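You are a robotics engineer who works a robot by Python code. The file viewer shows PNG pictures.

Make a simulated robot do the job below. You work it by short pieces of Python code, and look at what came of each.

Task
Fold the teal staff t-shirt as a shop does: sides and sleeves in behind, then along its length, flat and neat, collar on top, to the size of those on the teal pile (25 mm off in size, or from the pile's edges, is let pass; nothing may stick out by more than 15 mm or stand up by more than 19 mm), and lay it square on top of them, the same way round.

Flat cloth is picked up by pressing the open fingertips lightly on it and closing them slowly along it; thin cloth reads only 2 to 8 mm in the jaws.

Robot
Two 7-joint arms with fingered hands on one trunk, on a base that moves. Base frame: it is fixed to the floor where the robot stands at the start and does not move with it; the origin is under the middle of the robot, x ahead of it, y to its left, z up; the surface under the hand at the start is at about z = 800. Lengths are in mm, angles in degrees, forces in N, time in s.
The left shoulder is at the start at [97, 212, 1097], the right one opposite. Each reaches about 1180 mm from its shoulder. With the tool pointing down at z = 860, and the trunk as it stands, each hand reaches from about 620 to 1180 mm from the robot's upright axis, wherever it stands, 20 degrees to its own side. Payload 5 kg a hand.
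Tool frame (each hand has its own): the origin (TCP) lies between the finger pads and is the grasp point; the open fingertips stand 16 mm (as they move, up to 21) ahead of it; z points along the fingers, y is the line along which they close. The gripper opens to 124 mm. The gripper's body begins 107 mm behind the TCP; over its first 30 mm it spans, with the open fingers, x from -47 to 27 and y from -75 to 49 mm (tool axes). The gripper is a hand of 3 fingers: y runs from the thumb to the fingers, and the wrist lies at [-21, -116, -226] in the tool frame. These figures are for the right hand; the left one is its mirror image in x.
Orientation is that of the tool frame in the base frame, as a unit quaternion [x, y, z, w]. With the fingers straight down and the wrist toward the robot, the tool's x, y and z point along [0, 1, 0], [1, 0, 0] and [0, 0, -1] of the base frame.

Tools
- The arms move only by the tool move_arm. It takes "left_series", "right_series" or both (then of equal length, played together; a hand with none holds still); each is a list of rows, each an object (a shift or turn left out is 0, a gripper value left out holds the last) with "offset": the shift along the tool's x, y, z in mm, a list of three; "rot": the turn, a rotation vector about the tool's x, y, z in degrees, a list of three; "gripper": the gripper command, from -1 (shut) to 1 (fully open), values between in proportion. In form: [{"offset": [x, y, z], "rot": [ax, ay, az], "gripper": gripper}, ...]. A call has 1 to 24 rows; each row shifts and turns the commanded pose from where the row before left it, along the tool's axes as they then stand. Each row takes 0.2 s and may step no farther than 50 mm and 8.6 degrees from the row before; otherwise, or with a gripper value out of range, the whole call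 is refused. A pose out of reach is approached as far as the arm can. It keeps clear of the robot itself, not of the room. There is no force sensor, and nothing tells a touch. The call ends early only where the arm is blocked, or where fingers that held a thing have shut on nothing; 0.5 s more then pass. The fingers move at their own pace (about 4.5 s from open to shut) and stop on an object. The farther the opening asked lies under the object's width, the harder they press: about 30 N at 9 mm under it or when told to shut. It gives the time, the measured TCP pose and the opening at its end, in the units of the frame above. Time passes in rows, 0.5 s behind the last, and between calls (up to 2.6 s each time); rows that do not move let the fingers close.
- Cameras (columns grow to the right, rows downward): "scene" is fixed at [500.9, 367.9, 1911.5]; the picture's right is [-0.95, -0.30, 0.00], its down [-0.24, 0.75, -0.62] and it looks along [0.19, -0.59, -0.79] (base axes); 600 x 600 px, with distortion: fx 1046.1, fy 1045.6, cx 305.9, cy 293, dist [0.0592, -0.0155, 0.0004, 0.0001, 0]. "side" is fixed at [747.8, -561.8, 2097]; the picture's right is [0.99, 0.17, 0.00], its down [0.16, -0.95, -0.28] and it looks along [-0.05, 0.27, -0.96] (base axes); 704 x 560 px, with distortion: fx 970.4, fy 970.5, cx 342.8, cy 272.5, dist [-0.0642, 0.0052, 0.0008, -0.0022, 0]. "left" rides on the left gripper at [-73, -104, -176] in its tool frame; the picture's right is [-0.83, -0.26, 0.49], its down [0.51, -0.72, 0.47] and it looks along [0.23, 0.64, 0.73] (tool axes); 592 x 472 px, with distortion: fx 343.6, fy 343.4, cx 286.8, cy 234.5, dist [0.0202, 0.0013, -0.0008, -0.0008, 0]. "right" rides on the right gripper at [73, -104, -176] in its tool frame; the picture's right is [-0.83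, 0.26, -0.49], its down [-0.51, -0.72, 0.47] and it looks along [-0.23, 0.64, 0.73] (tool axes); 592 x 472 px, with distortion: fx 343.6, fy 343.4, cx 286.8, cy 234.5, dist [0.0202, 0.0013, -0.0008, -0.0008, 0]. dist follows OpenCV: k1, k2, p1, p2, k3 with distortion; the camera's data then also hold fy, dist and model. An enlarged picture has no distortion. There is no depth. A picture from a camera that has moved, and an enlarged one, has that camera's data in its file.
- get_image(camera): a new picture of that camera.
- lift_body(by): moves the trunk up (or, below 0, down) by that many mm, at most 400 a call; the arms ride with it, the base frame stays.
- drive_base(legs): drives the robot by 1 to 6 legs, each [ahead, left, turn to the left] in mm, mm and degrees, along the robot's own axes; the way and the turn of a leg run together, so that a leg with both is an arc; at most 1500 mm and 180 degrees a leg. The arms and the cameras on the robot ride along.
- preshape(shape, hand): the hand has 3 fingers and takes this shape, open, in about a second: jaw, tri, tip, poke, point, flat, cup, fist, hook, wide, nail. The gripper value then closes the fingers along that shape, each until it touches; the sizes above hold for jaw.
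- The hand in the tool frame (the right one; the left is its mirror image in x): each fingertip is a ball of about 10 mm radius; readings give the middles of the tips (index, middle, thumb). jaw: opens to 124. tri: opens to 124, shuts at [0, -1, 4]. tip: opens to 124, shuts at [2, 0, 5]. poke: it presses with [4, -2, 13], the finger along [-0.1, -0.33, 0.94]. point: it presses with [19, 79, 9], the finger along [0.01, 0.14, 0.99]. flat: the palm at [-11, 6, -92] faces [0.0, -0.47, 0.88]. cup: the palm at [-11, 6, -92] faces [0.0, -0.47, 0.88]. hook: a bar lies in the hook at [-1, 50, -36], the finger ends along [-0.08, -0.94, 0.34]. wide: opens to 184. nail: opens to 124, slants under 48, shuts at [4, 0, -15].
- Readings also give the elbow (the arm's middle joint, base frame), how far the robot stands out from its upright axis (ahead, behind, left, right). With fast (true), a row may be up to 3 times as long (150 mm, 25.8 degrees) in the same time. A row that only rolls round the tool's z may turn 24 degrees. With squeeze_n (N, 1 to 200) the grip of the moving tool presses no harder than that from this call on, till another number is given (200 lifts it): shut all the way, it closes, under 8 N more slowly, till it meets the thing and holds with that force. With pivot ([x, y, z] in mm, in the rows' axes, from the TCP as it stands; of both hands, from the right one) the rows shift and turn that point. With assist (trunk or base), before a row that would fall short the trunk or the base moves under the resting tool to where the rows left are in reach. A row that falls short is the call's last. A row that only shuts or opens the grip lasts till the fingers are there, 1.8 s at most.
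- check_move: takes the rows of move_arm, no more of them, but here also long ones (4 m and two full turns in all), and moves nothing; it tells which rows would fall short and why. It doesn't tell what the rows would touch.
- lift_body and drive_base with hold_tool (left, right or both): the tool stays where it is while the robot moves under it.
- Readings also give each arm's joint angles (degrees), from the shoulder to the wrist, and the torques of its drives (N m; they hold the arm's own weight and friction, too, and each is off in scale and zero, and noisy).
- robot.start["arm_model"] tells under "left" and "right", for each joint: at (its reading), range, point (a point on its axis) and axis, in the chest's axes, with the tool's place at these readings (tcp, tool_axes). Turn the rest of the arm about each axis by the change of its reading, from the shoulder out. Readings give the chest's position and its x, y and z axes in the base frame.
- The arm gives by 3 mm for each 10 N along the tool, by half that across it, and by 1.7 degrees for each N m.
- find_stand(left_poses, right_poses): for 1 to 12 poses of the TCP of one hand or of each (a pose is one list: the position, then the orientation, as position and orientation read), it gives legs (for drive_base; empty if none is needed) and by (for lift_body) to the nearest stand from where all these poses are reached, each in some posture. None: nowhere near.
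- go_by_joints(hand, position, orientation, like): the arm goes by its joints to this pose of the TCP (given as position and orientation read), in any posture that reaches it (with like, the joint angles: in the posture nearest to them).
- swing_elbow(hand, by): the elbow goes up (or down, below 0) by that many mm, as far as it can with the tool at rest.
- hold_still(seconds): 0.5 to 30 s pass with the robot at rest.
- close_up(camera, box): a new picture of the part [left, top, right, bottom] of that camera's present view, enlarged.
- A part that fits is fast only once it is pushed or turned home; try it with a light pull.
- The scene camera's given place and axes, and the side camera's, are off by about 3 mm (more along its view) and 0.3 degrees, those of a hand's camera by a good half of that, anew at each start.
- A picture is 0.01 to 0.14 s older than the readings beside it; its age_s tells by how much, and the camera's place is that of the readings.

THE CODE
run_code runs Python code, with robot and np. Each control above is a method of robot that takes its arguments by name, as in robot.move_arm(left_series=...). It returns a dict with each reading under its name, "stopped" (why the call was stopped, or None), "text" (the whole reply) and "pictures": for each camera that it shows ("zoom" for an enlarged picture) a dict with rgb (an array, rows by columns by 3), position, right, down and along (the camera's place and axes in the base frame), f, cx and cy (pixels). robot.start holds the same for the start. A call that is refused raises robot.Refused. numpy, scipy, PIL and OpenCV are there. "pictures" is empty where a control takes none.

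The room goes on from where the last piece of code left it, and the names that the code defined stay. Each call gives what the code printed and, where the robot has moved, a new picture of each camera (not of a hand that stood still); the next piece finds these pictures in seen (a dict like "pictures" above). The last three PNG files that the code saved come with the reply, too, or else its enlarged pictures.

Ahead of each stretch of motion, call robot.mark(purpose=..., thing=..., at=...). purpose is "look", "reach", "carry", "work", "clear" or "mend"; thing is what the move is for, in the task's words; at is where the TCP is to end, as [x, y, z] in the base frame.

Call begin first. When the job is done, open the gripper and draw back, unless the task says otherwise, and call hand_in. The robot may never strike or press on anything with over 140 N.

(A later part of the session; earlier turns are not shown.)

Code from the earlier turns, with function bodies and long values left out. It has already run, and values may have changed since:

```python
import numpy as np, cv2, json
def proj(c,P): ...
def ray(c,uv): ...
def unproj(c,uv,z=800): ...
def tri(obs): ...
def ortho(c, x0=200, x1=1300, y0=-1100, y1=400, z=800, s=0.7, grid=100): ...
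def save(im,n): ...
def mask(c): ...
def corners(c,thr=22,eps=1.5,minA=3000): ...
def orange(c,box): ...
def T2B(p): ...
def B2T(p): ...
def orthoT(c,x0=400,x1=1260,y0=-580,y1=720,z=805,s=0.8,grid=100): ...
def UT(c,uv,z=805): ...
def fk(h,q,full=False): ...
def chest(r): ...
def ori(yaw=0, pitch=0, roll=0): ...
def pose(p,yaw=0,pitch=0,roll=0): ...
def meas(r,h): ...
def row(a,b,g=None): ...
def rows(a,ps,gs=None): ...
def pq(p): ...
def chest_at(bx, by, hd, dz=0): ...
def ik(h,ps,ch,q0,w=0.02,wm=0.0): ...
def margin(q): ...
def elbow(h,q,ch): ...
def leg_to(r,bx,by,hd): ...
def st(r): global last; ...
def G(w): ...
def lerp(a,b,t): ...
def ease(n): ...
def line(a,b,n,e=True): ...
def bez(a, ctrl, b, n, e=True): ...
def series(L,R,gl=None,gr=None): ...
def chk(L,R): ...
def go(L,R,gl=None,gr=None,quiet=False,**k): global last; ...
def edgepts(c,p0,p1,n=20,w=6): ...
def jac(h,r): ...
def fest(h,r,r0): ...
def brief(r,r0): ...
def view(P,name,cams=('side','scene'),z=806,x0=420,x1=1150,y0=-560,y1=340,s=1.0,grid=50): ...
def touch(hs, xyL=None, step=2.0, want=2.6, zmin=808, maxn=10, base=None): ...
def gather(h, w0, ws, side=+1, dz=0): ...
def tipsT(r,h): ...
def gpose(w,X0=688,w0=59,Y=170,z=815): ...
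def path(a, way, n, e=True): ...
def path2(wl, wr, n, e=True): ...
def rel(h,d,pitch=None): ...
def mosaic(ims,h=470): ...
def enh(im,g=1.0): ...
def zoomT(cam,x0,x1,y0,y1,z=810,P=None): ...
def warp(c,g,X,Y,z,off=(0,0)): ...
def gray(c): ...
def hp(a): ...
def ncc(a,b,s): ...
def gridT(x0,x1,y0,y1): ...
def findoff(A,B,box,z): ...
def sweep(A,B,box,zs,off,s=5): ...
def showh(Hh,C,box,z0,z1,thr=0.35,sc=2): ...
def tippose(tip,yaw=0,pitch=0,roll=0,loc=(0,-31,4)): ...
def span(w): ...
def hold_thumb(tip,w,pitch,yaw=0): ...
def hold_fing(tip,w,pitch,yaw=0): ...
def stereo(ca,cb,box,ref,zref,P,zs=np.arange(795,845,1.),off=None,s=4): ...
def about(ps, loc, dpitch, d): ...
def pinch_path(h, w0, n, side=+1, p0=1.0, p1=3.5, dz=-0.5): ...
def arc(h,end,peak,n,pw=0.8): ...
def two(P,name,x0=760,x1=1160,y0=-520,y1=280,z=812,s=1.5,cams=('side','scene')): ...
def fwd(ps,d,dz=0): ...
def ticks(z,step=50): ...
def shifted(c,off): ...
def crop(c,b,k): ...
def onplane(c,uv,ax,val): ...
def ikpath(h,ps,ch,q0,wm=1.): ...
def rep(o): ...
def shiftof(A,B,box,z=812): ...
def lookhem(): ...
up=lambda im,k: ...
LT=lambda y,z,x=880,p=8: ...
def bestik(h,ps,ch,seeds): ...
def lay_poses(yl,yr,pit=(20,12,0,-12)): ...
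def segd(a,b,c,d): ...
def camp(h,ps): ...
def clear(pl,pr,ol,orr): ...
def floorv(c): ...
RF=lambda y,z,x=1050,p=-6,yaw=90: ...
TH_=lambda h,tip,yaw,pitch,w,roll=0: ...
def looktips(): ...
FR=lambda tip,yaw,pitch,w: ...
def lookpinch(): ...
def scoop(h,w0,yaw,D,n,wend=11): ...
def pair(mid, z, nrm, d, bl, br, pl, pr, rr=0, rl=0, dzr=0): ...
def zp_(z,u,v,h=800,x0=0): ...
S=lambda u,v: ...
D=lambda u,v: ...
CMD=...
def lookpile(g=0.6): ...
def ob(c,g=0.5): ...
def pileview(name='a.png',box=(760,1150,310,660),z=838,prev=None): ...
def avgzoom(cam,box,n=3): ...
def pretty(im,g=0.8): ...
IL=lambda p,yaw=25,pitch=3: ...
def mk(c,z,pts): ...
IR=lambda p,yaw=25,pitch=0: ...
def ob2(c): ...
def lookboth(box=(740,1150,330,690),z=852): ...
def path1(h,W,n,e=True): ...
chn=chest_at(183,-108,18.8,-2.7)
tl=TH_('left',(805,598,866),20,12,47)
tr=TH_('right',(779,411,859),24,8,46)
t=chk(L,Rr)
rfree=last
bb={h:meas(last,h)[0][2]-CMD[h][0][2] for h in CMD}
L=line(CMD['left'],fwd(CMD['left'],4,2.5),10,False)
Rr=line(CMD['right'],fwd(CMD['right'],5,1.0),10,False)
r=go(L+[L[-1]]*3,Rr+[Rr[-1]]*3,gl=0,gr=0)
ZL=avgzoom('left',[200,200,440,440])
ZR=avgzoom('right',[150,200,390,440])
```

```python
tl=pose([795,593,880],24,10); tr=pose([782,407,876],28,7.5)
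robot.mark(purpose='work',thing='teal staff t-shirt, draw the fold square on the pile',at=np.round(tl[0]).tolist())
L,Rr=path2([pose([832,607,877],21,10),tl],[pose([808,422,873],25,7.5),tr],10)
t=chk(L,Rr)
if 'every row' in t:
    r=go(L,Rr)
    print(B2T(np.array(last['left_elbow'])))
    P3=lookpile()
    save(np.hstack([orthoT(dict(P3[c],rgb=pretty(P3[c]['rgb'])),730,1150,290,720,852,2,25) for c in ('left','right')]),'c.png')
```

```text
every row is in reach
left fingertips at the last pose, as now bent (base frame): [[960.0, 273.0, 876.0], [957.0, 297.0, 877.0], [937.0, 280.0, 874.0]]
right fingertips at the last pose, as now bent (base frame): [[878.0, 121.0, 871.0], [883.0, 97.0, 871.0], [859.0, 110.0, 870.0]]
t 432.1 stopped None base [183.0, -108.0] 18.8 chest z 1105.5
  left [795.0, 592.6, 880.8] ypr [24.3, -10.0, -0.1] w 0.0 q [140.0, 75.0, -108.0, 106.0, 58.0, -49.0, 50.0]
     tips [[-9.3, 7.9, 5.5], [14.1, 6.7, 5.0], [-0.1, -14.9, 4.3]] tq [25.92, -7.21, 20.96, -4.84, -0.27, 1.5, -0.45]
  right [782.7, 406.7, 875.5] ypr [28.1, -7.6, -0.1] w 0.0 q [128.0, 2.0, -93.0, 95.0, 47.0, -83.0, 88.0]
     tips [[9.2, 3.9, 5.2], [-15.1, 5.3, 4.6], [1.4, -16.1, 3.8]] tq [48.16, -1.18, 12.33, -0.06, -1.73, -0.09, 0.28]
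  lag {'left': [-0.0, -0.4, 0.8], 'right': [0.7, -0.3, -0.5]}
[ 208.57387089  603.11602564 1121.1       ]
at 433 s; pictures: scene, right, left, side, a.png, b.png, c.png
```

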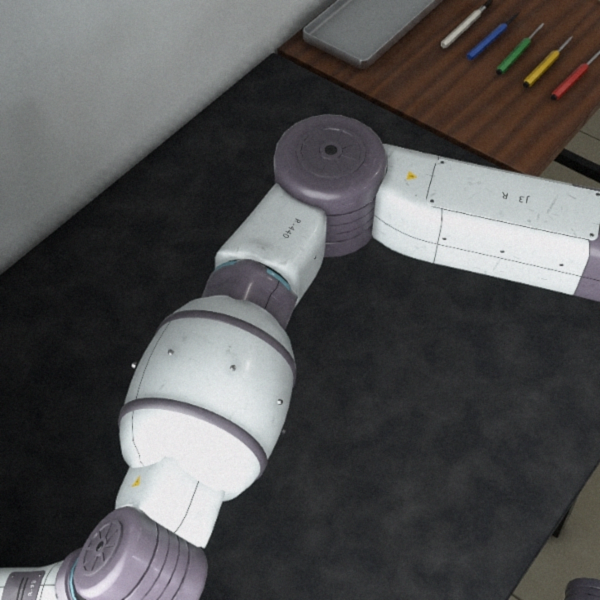

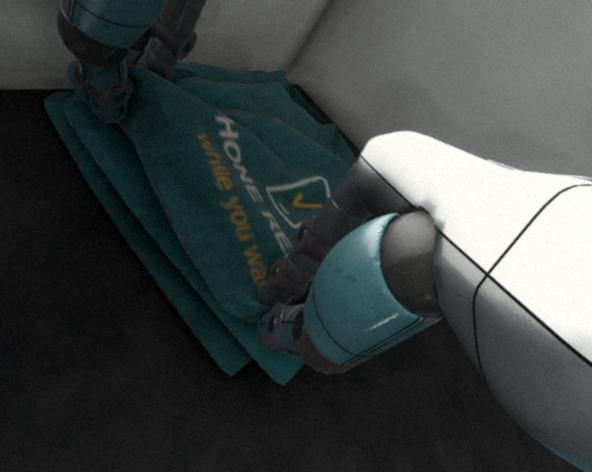

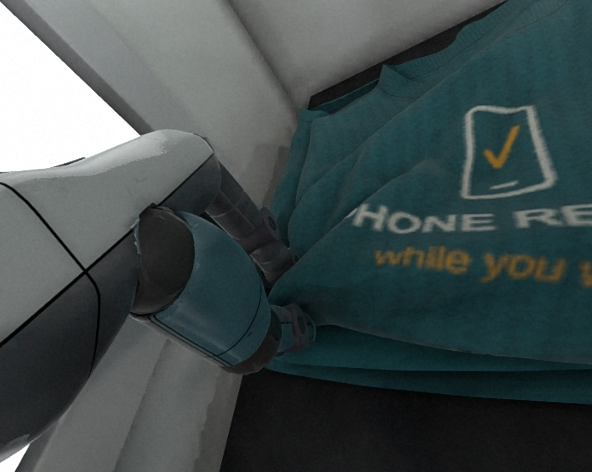

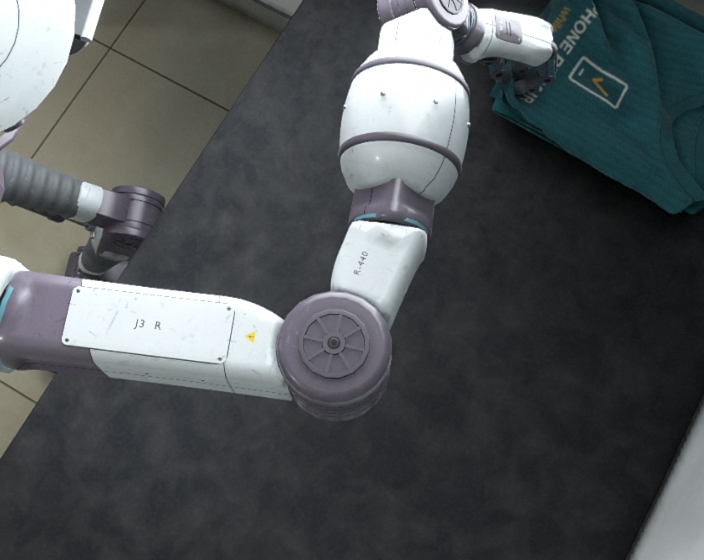

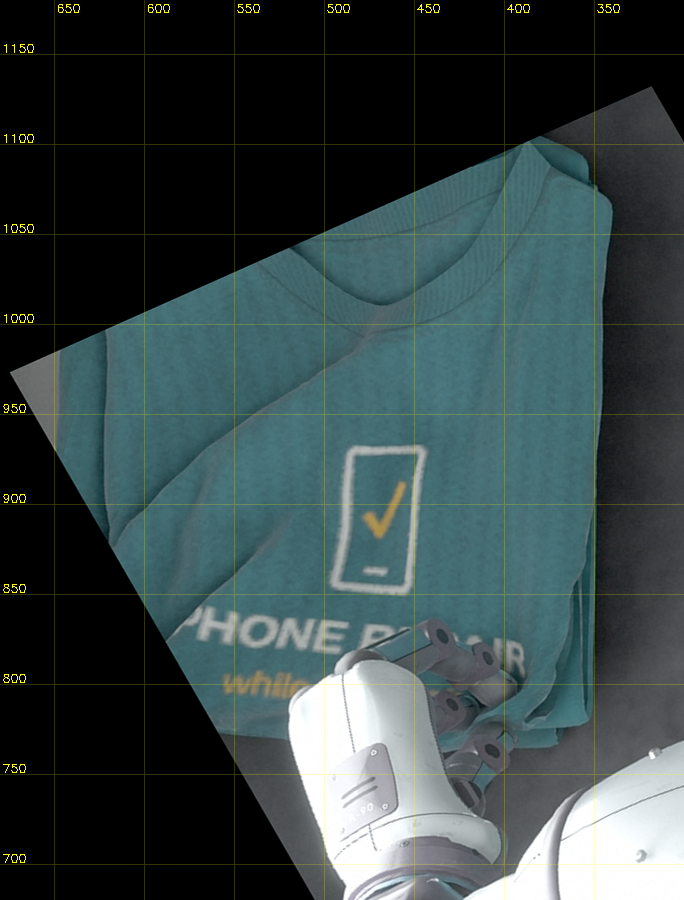

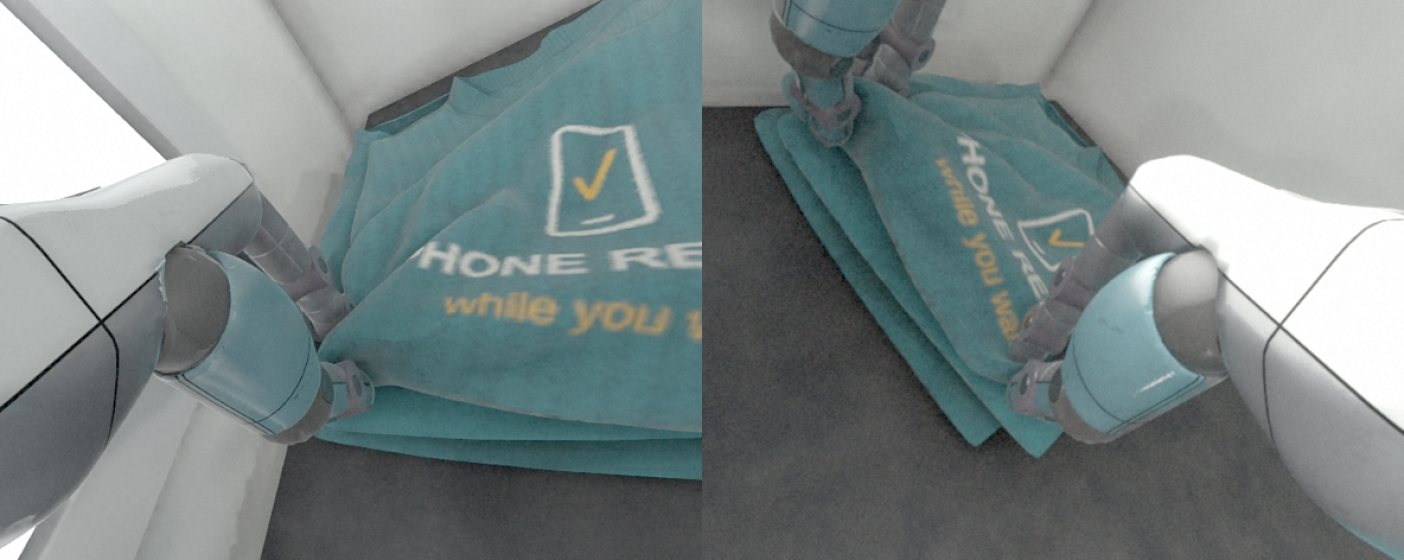

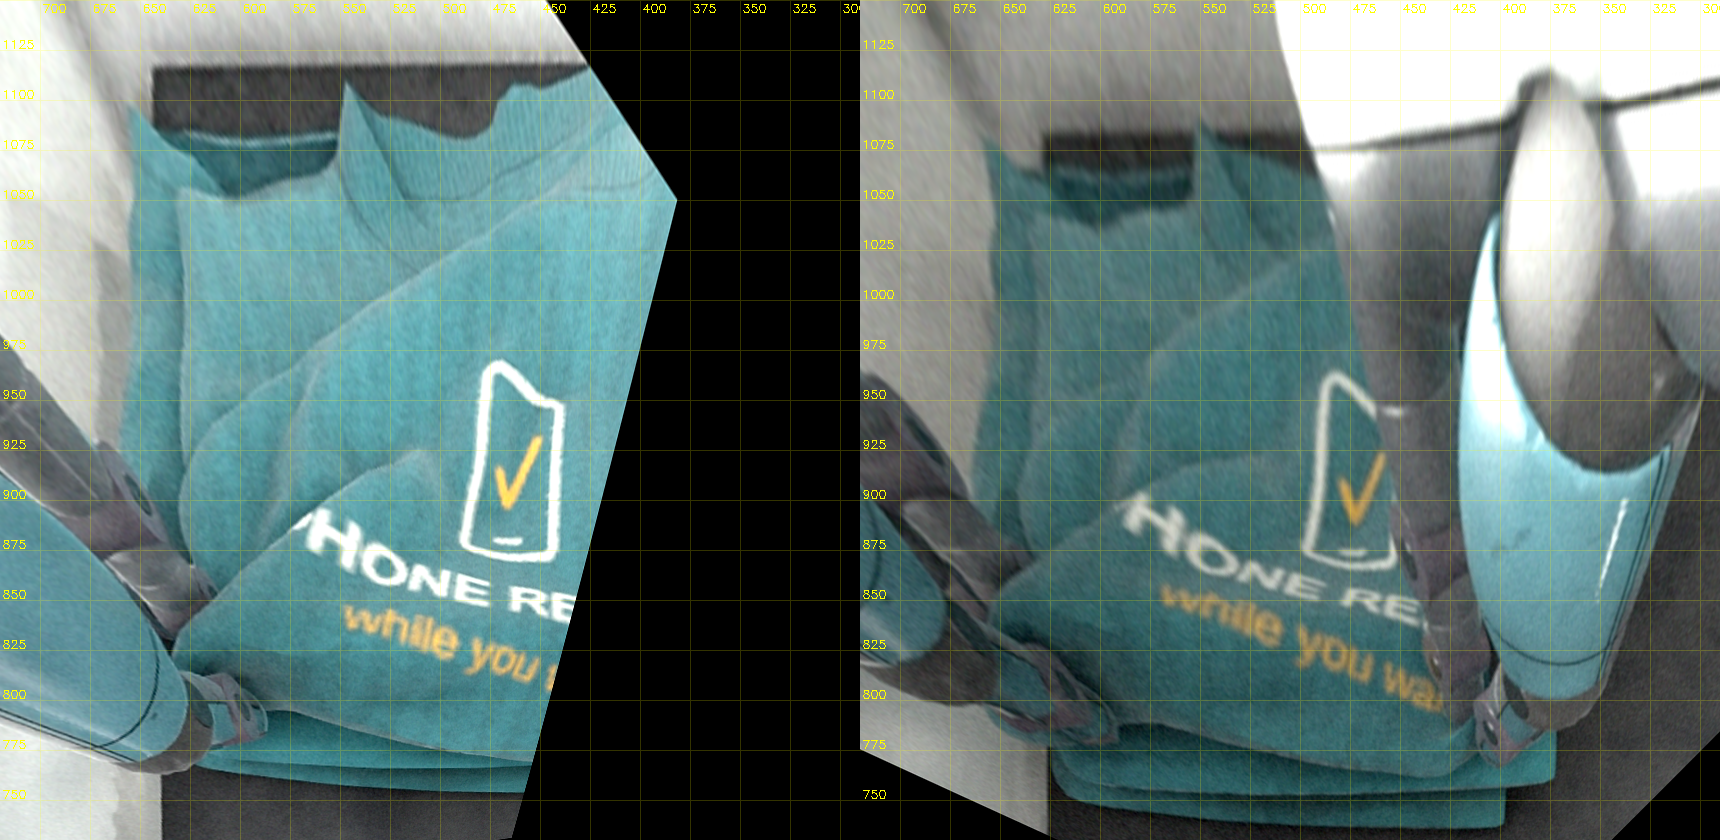

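```python
tl=pose([787,570,882],22,10); tr=pose([767,385,878],27,7.5)
robot.mark(purpose='work',thing='teal staff t-shirt, draw the fold square on the pile',at=np.round(tl[0]).tolist())
L,Rr=path2([tl],[tr],7)
t=chk(L,Rr)
if 'every row' in t:
    r=go(L,Rr)
    print(B2T(np.array(last['left_elbow'])))
    P4=lookpile()
    save(np.hstack([orthoT(dict(P4[c],rgb=pretty(P4[c]['rgb'])),730,1150,290,720,852,2,25) for c in ('left','right')]),'c.png')
    save(np.hstack([orthoT(dict(P['zoom'],rgb=pretty(P['zoom']['rgb'])),730,1150,290,700,848,2,25) for P in (P3,P4)]),'a.png')
```

```text
every row is in reach
left fingertips at the last pose, as now bent (base frame): [[944.0, 254.0, 878.0], [942.0, 278.0, 879.0], [921.0, 262.0, 876.0]]
right fingertips at the last pose, as now bent (base frame): [[856.0, 105.0, 873.0], [861.0, 82.0, 873.0], [837.0, 95.0, 872.0]]
t 434.4 stopped None base [183.0, -108.0] 18.8 chest z 1105.5
  left [787.6, 569.1, 881.9] ypr [22.1, -9.8, 0.1] w 0.0 q [140.0, 76.0, -107.0, 110.0, 58.0, -50.0, 50.0]
     tips [[-9.3, 7.9, 5.5], [14.1, 6.7, 5.0], [-0.1, -14.9, 4.3]] tq [23.78, -6.12, 20.64, -4.31, -0.01, 1.92, -0.53]
  right [768.1, 383.9, 877.1] ypr [27.0, -7.2, -0.2] w 0.0 q [128.0, 4.0, -93.0, 99.0, 47.0, -86.0, 90.0]
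     tips [[9.2, 3.9, 5.2], [-15.1, 5.3, 4.6], [1.4, -16.1, 3.8]] tq [47.83, 0.06, 12.15, 1.2, -1.83, 0.21, 0.34]
  lag {'left': [0.6, -0.9, -0.1], 'right': [1.1, -1.1, -0.9]}
[ 202.09914757  602.75831355 1118.9       ]
at 434 s; pictures: scene, right, left, side, b.png, c.png, a.png
```

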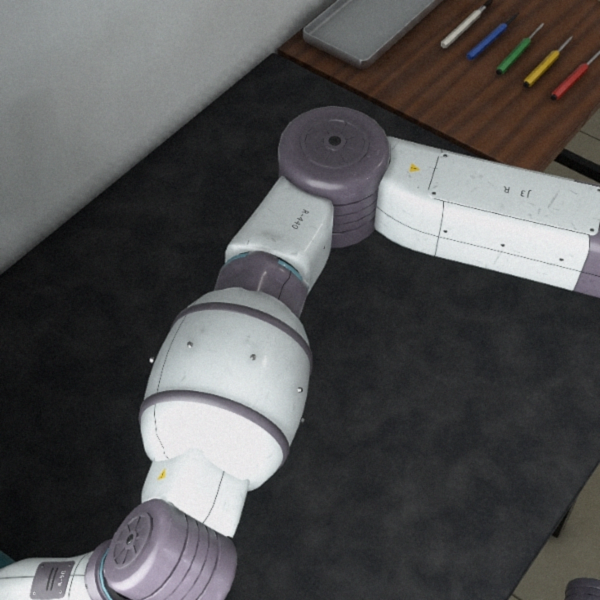

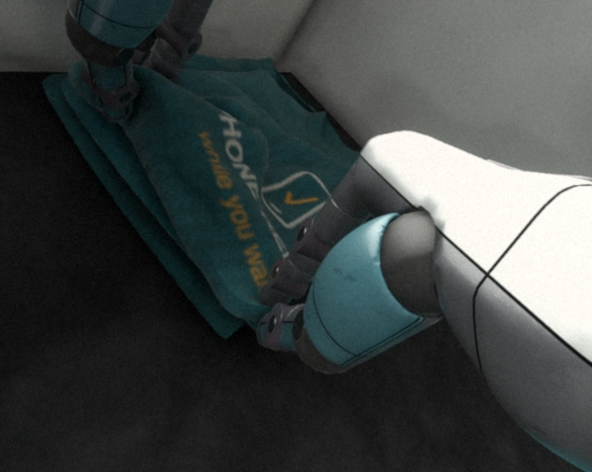

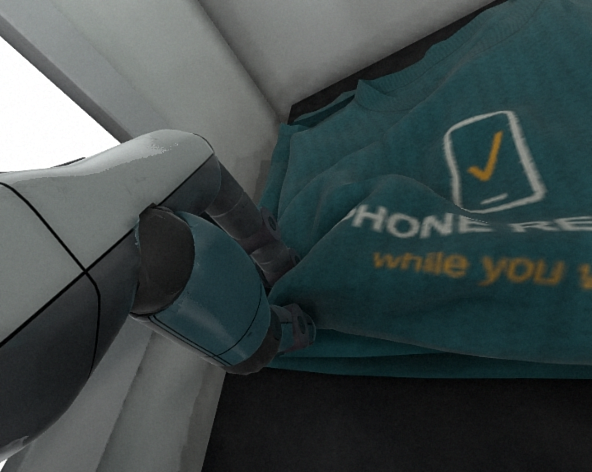

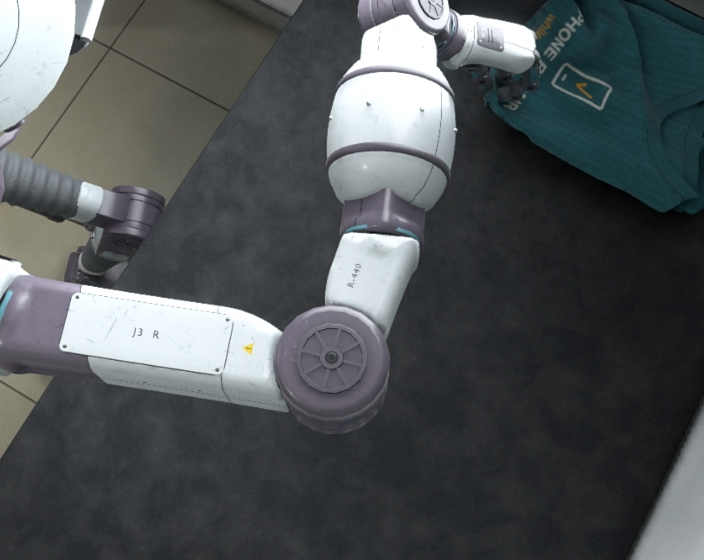

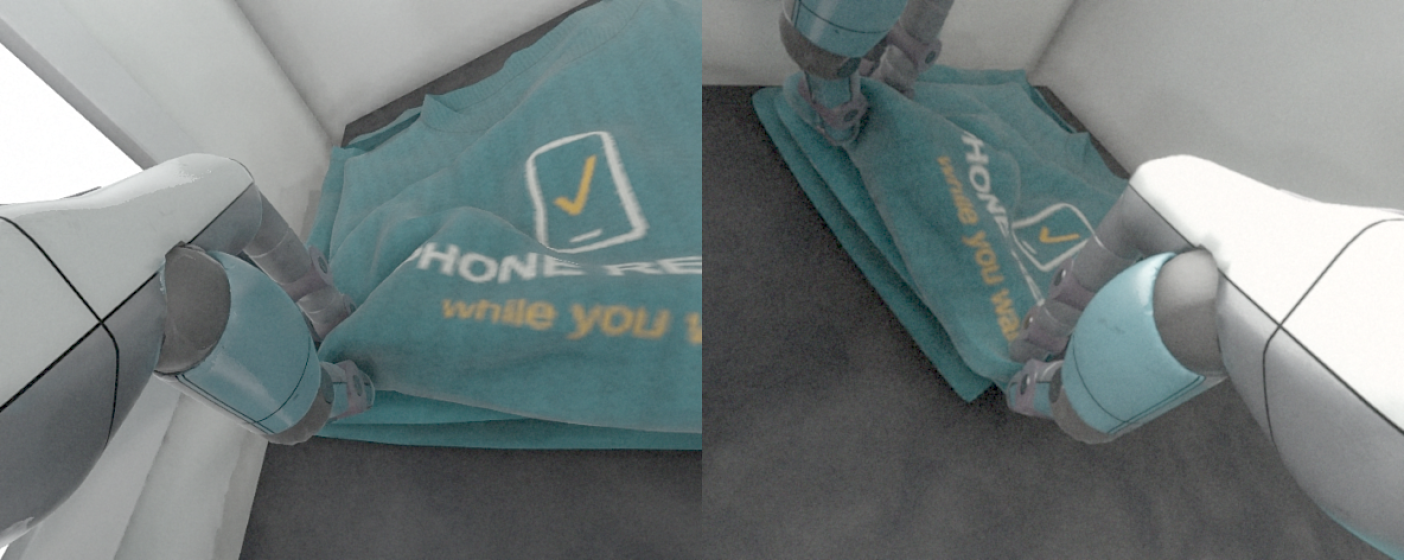

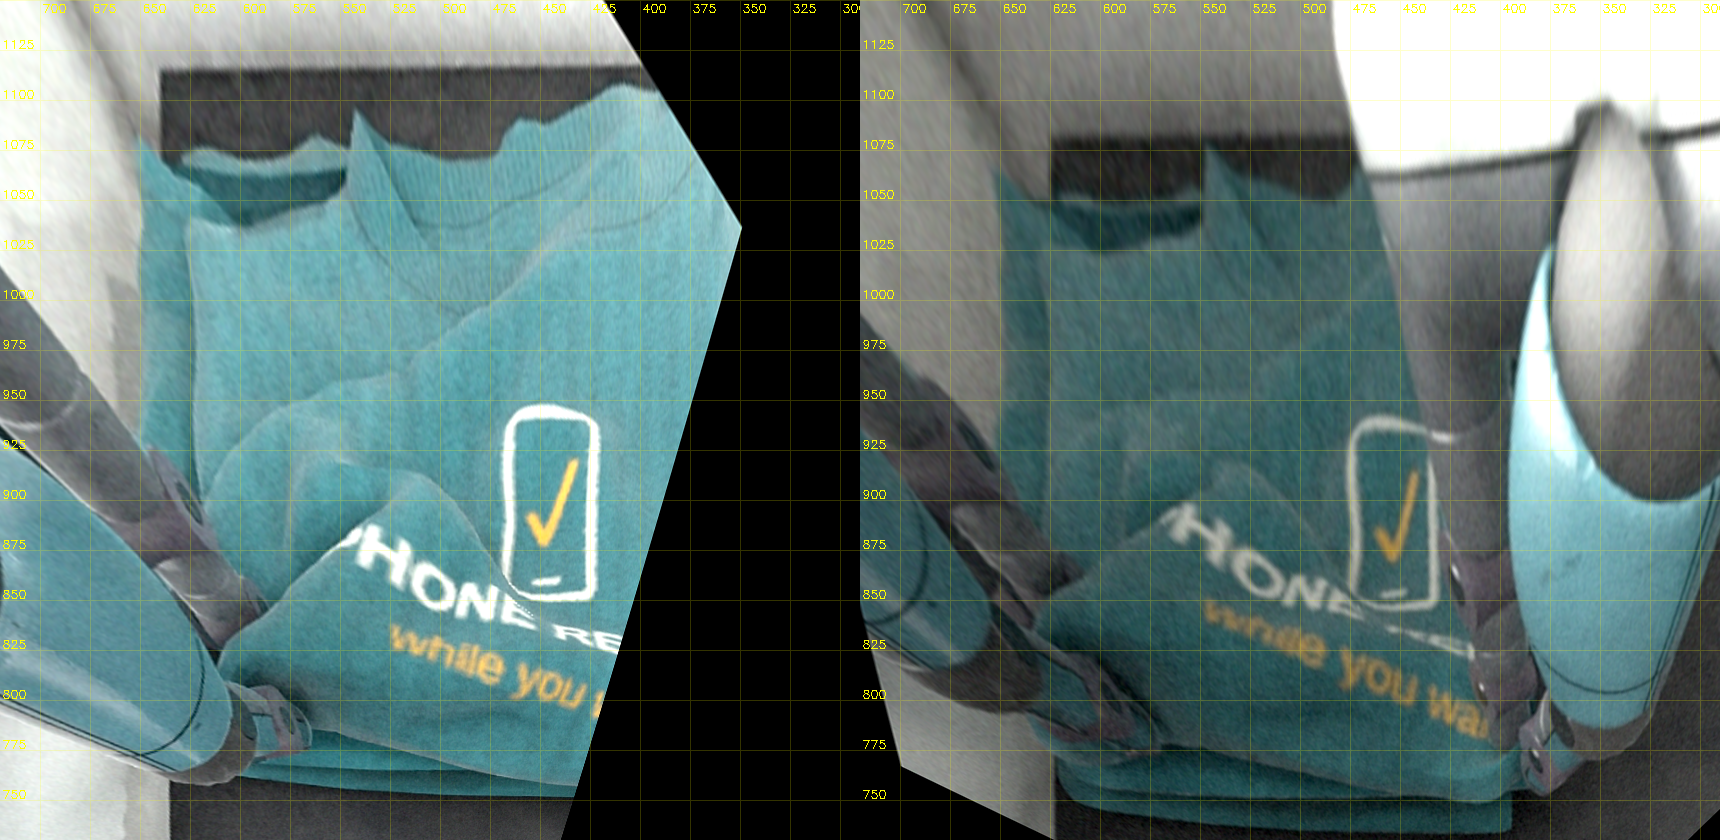

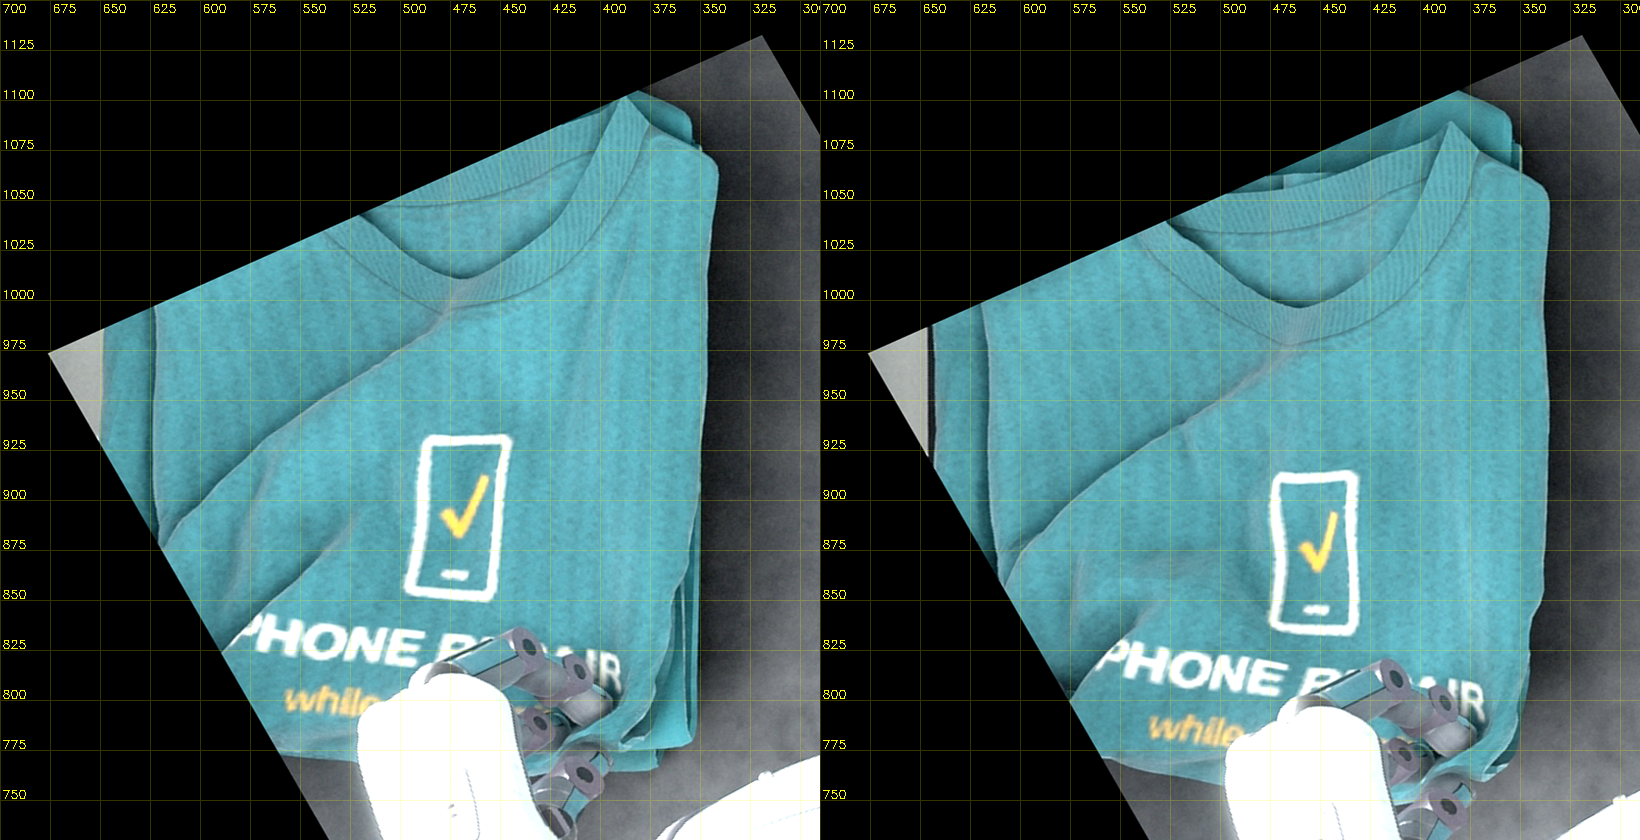

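```python
tl=pose([788,572,878],20,10); tr=pose([752,386,876],26,7.5)
robot.mark(purpose='work',thing='teal staff t-shirt, draw the fold square on the pile',at=np.round(tr[0]).tolist())
L,Rr=path2([tl],[tr],5)
t=chk(L,Rr)
if 'every row' in t:
    r=go(L,Rr)
    P5=lookpile()
    save(np.hstack([orthoT(dict(P[c],rgb=pretty(P[c]['rgb'])),730,1150,290,720,852,2,25) for P,c in ((P4,'left'),(P5,'left'))]),'c.png')
    save(np.hstack([orthoT(dict(P['zoom'],rgb=pretty(P['zoom']['rgb'])),730,1150,290,700,848,2,25) for P in (P4,P5)]),'a.png')
```

```text
every row is in reach
left fingertips at the last pose, as now bent (base frame): [[946.0, 255.0, 874.0], [944.0, 279.0, 875.0], [923.0, 264.0, 872.0]]
right fingertips at the last pose, as now bent (base frame): [[843.0, 111.0, 871.0], [847.0, 87.0, 871.0], [824.0, 101.0, 870.0]]
t 435.9 stopped None base [183.0, -108.0] 18.8 chest z 1106.6
  left [788.3, 571.1, 878.5] ypr [20.3, -10.1, 0.3] w 0.0 q [139.0, 76.0, -107.0, 109.0, 58.0, -48.0, 48.0]
     tips [[-9.3, 7.9, 5.5], [14.1, 6.7, 5.0], [-0.8, -15.5, 4.3]] tq [24.33, -6.97, 20.95, -4.66, -0.21, 1.88, -0.27]
  right [752.2, 385.7, 875.3] ypr [26.0, -7.4, -0.1] w 0.0 q [128.0, 2.0, -93.0, 100.0, 47.0, -88.0, 93.0]
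     tips [[9.2, 3.9, 5.2], [-15.1, 5.3, 4.6], [1.4, -16.1, 3.8]] tq [47.58, 0.68, 11.51, 0.48, -1.81, 0.03, 0.43]
  lag {'left': [0.3, -0.9, 0.5], 'right': [0.2, -0.3, -0.7]}
at 436 s; pictures: scene, right, left, side, b.png, c.png, a.png
```

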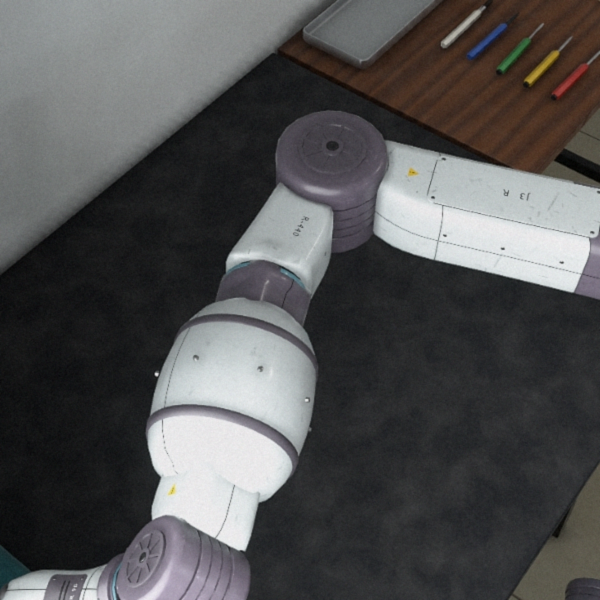

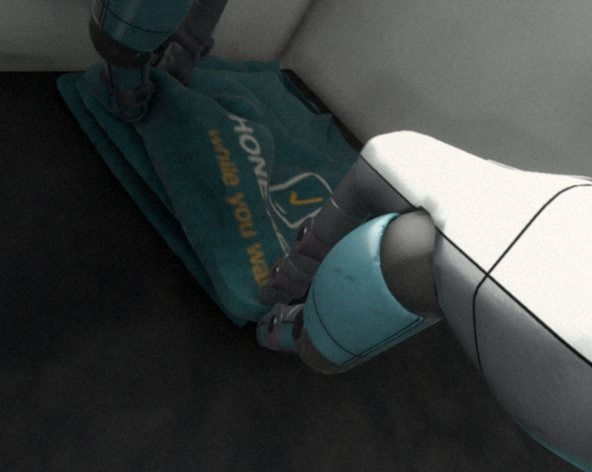

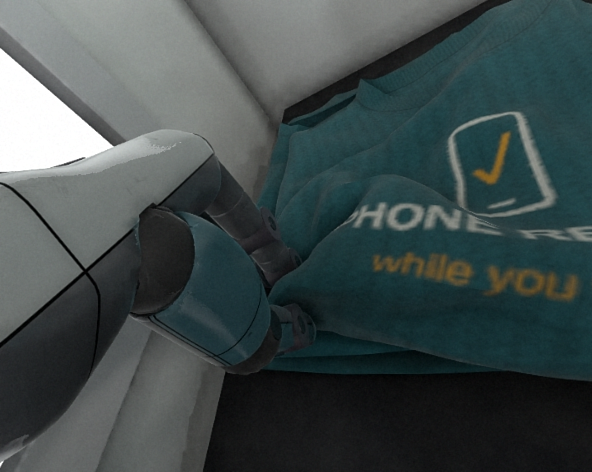

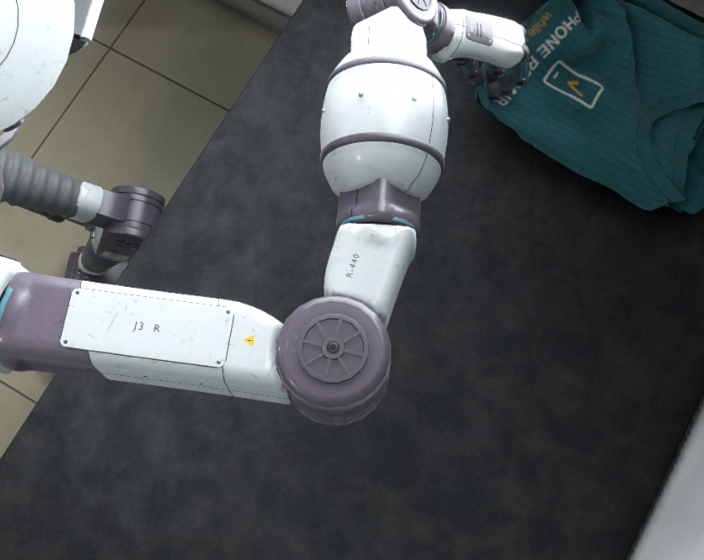

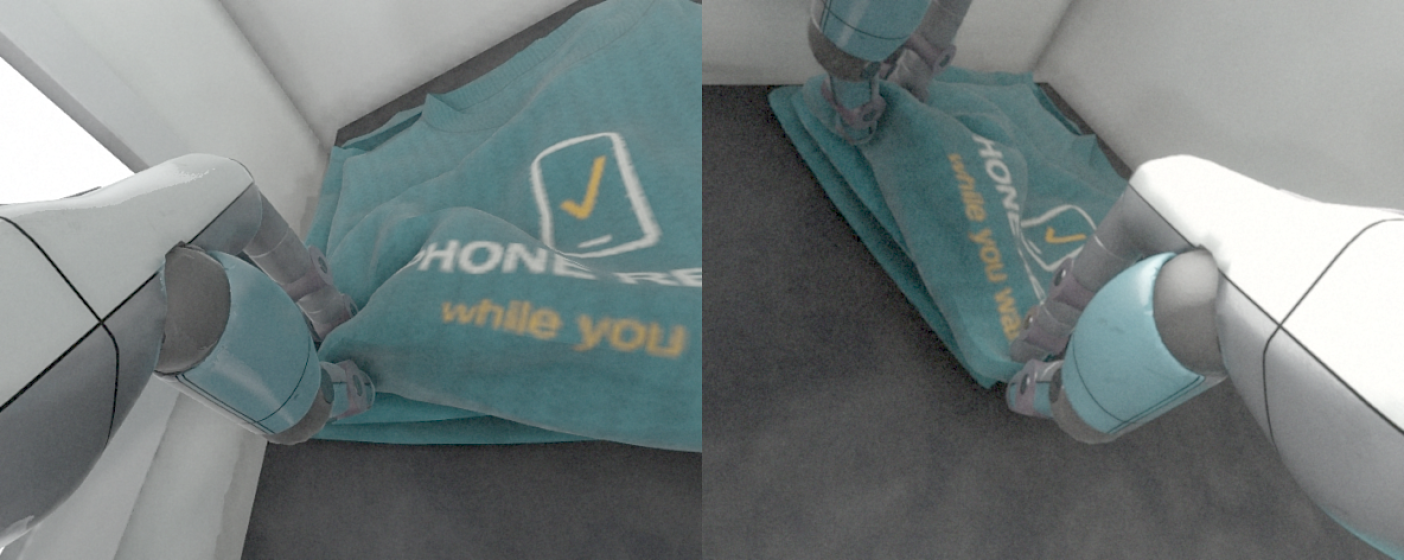

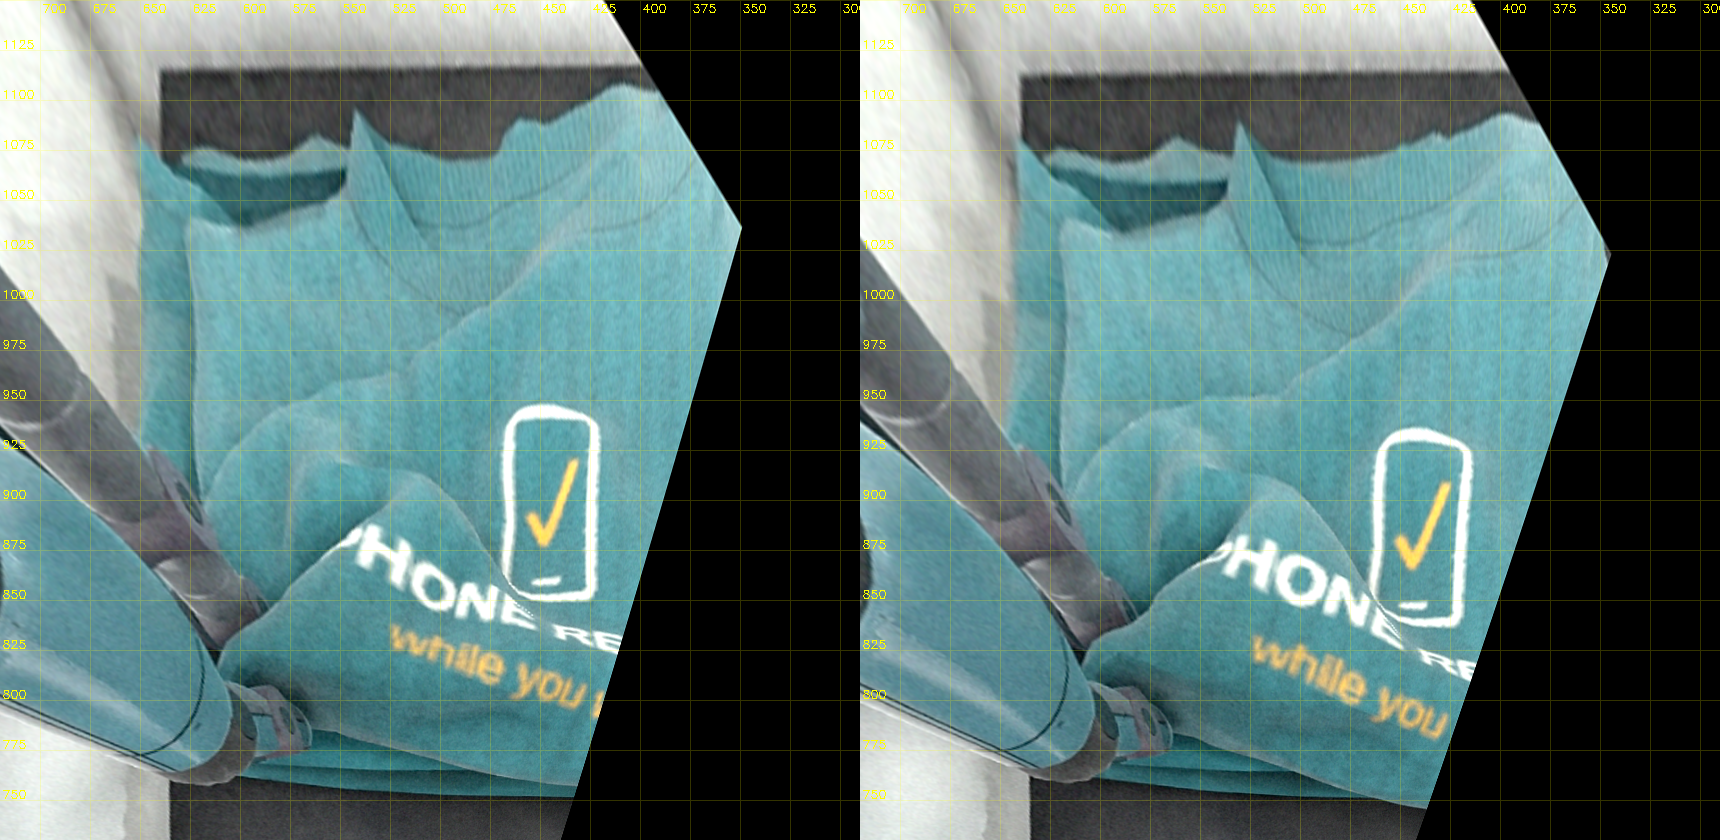

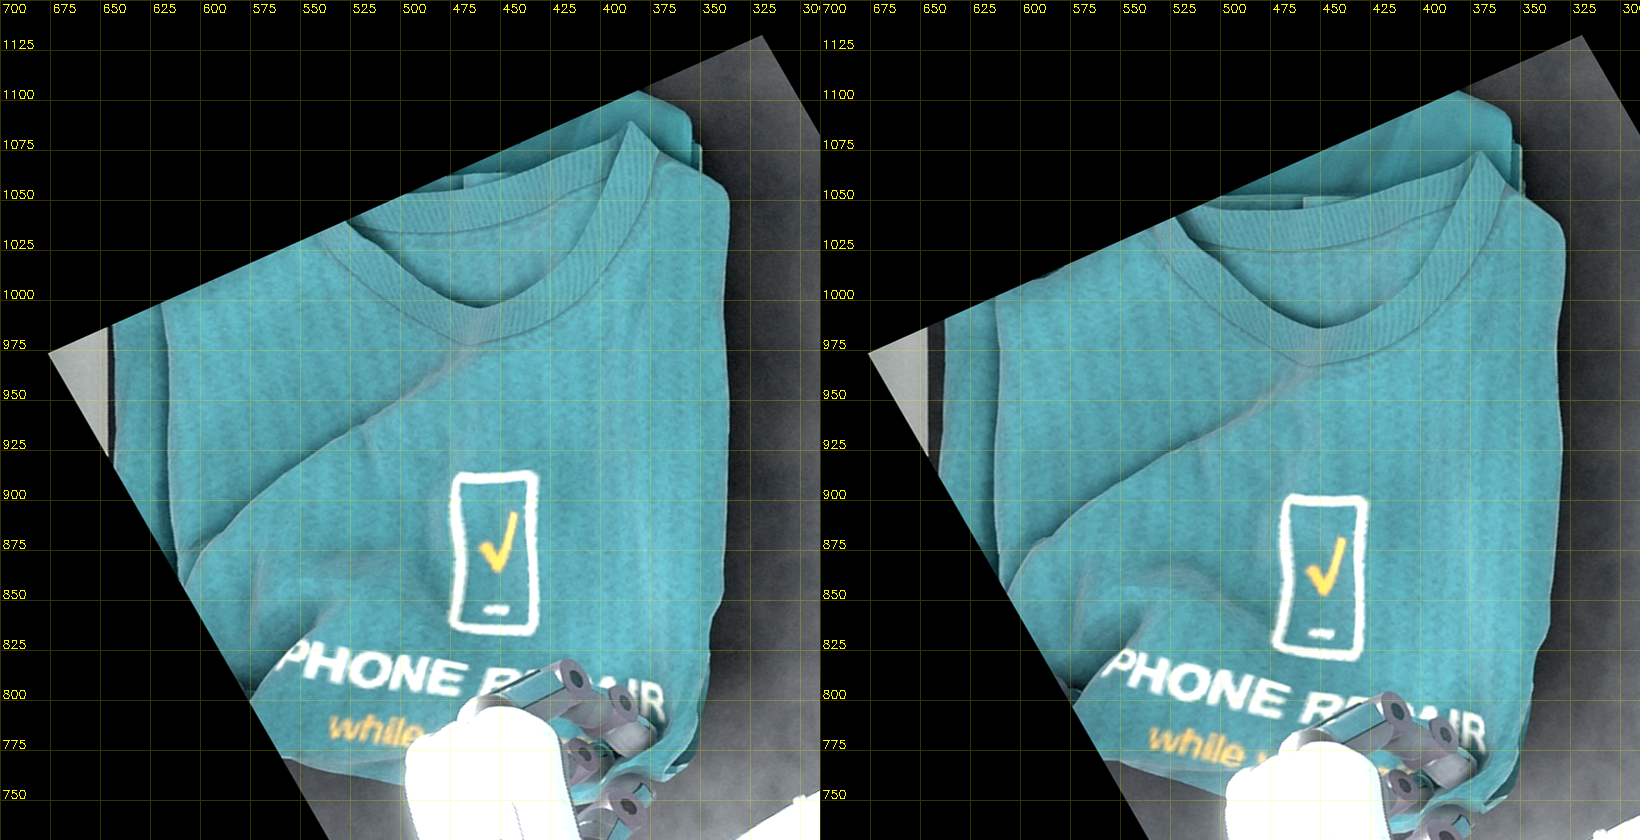

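```python
tl=pose([784,581,870],20,10); tr=pose([757,394,872],26,7.5)
robot.mark(purpose='work',thing='teal staff t-shirt, set the fold down',at=np.round(tl[0]).tolist())
L,Rr=path2([tl],[tr],4)
r=go(L+[L[-1]]*1,Rr+[Rr[-1]]*1,gl=[0,0,0,0,44],gr=[0,0,0,0,44],quiet=True)
print(r['left_gripper_width'],r['right_gripper_width'])
for nm,h,W in (('L','left',[pose([960,585,950],22,-4),pose([1010,588,868],22,-8),pose([1075,612,885],22,0),pose([1078,612,868],22,0)]),('R','right',[pose([985,385,950],25,-2),pose([1052,392,862],25,-8),pose([1105,422,880],25,2),pose([1105,422,865],25,2)])):
    print(nm); rep(ikpath(h,W,chn,last[h+'_joint angles']))
P6=lookpile()
```

```text
43.9 45.5
L
     [132, 49, -90, 70, 78, -66, 27] m 38 e 0.0 elbow [419, 552, 1134] wrist [859, 567, 1183]
     [124, 40, -85, 55, 77, -65, 20] m 46 e 0.0 elbow [487, 513, 1089] wrist [925, 577, 1107]
     [123, 33, -80, 42, 74, -58, 14] m 40 e 0.0 elbow [532, 476, 1083] wrist [960, 588, 1110]
     [121, 32, -77, 41, 72, -58, 13] m 39 e 0.0 elbow [536, 472, 1069] wrist [963, 588, 1093]
R
     [129, 2, -84, 64, 61, -77, 57] m 25 e 0.0 elbow [790, -107, 1125] wrist [896, 320, 1179]
     [124, -6, -83, 40, 64, -71, 42] m 17 e 0.0 elbow [763, -45, 1082] wrist [986, 338, 1101]
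     [124, -11, -83, 28, 60, -60, 39] m 12 e 0.0 elbow [738, -5, 1088] wrist [1002, 351, 1101]
     [123, -11, -83, 28, 59, -60, 39] m 12 e 0.0 elbow [738, -5, 1079] wrist [1002, 351, 1086]
at 438 s; pictures: scene, right, left, side, a.png, b.png
```

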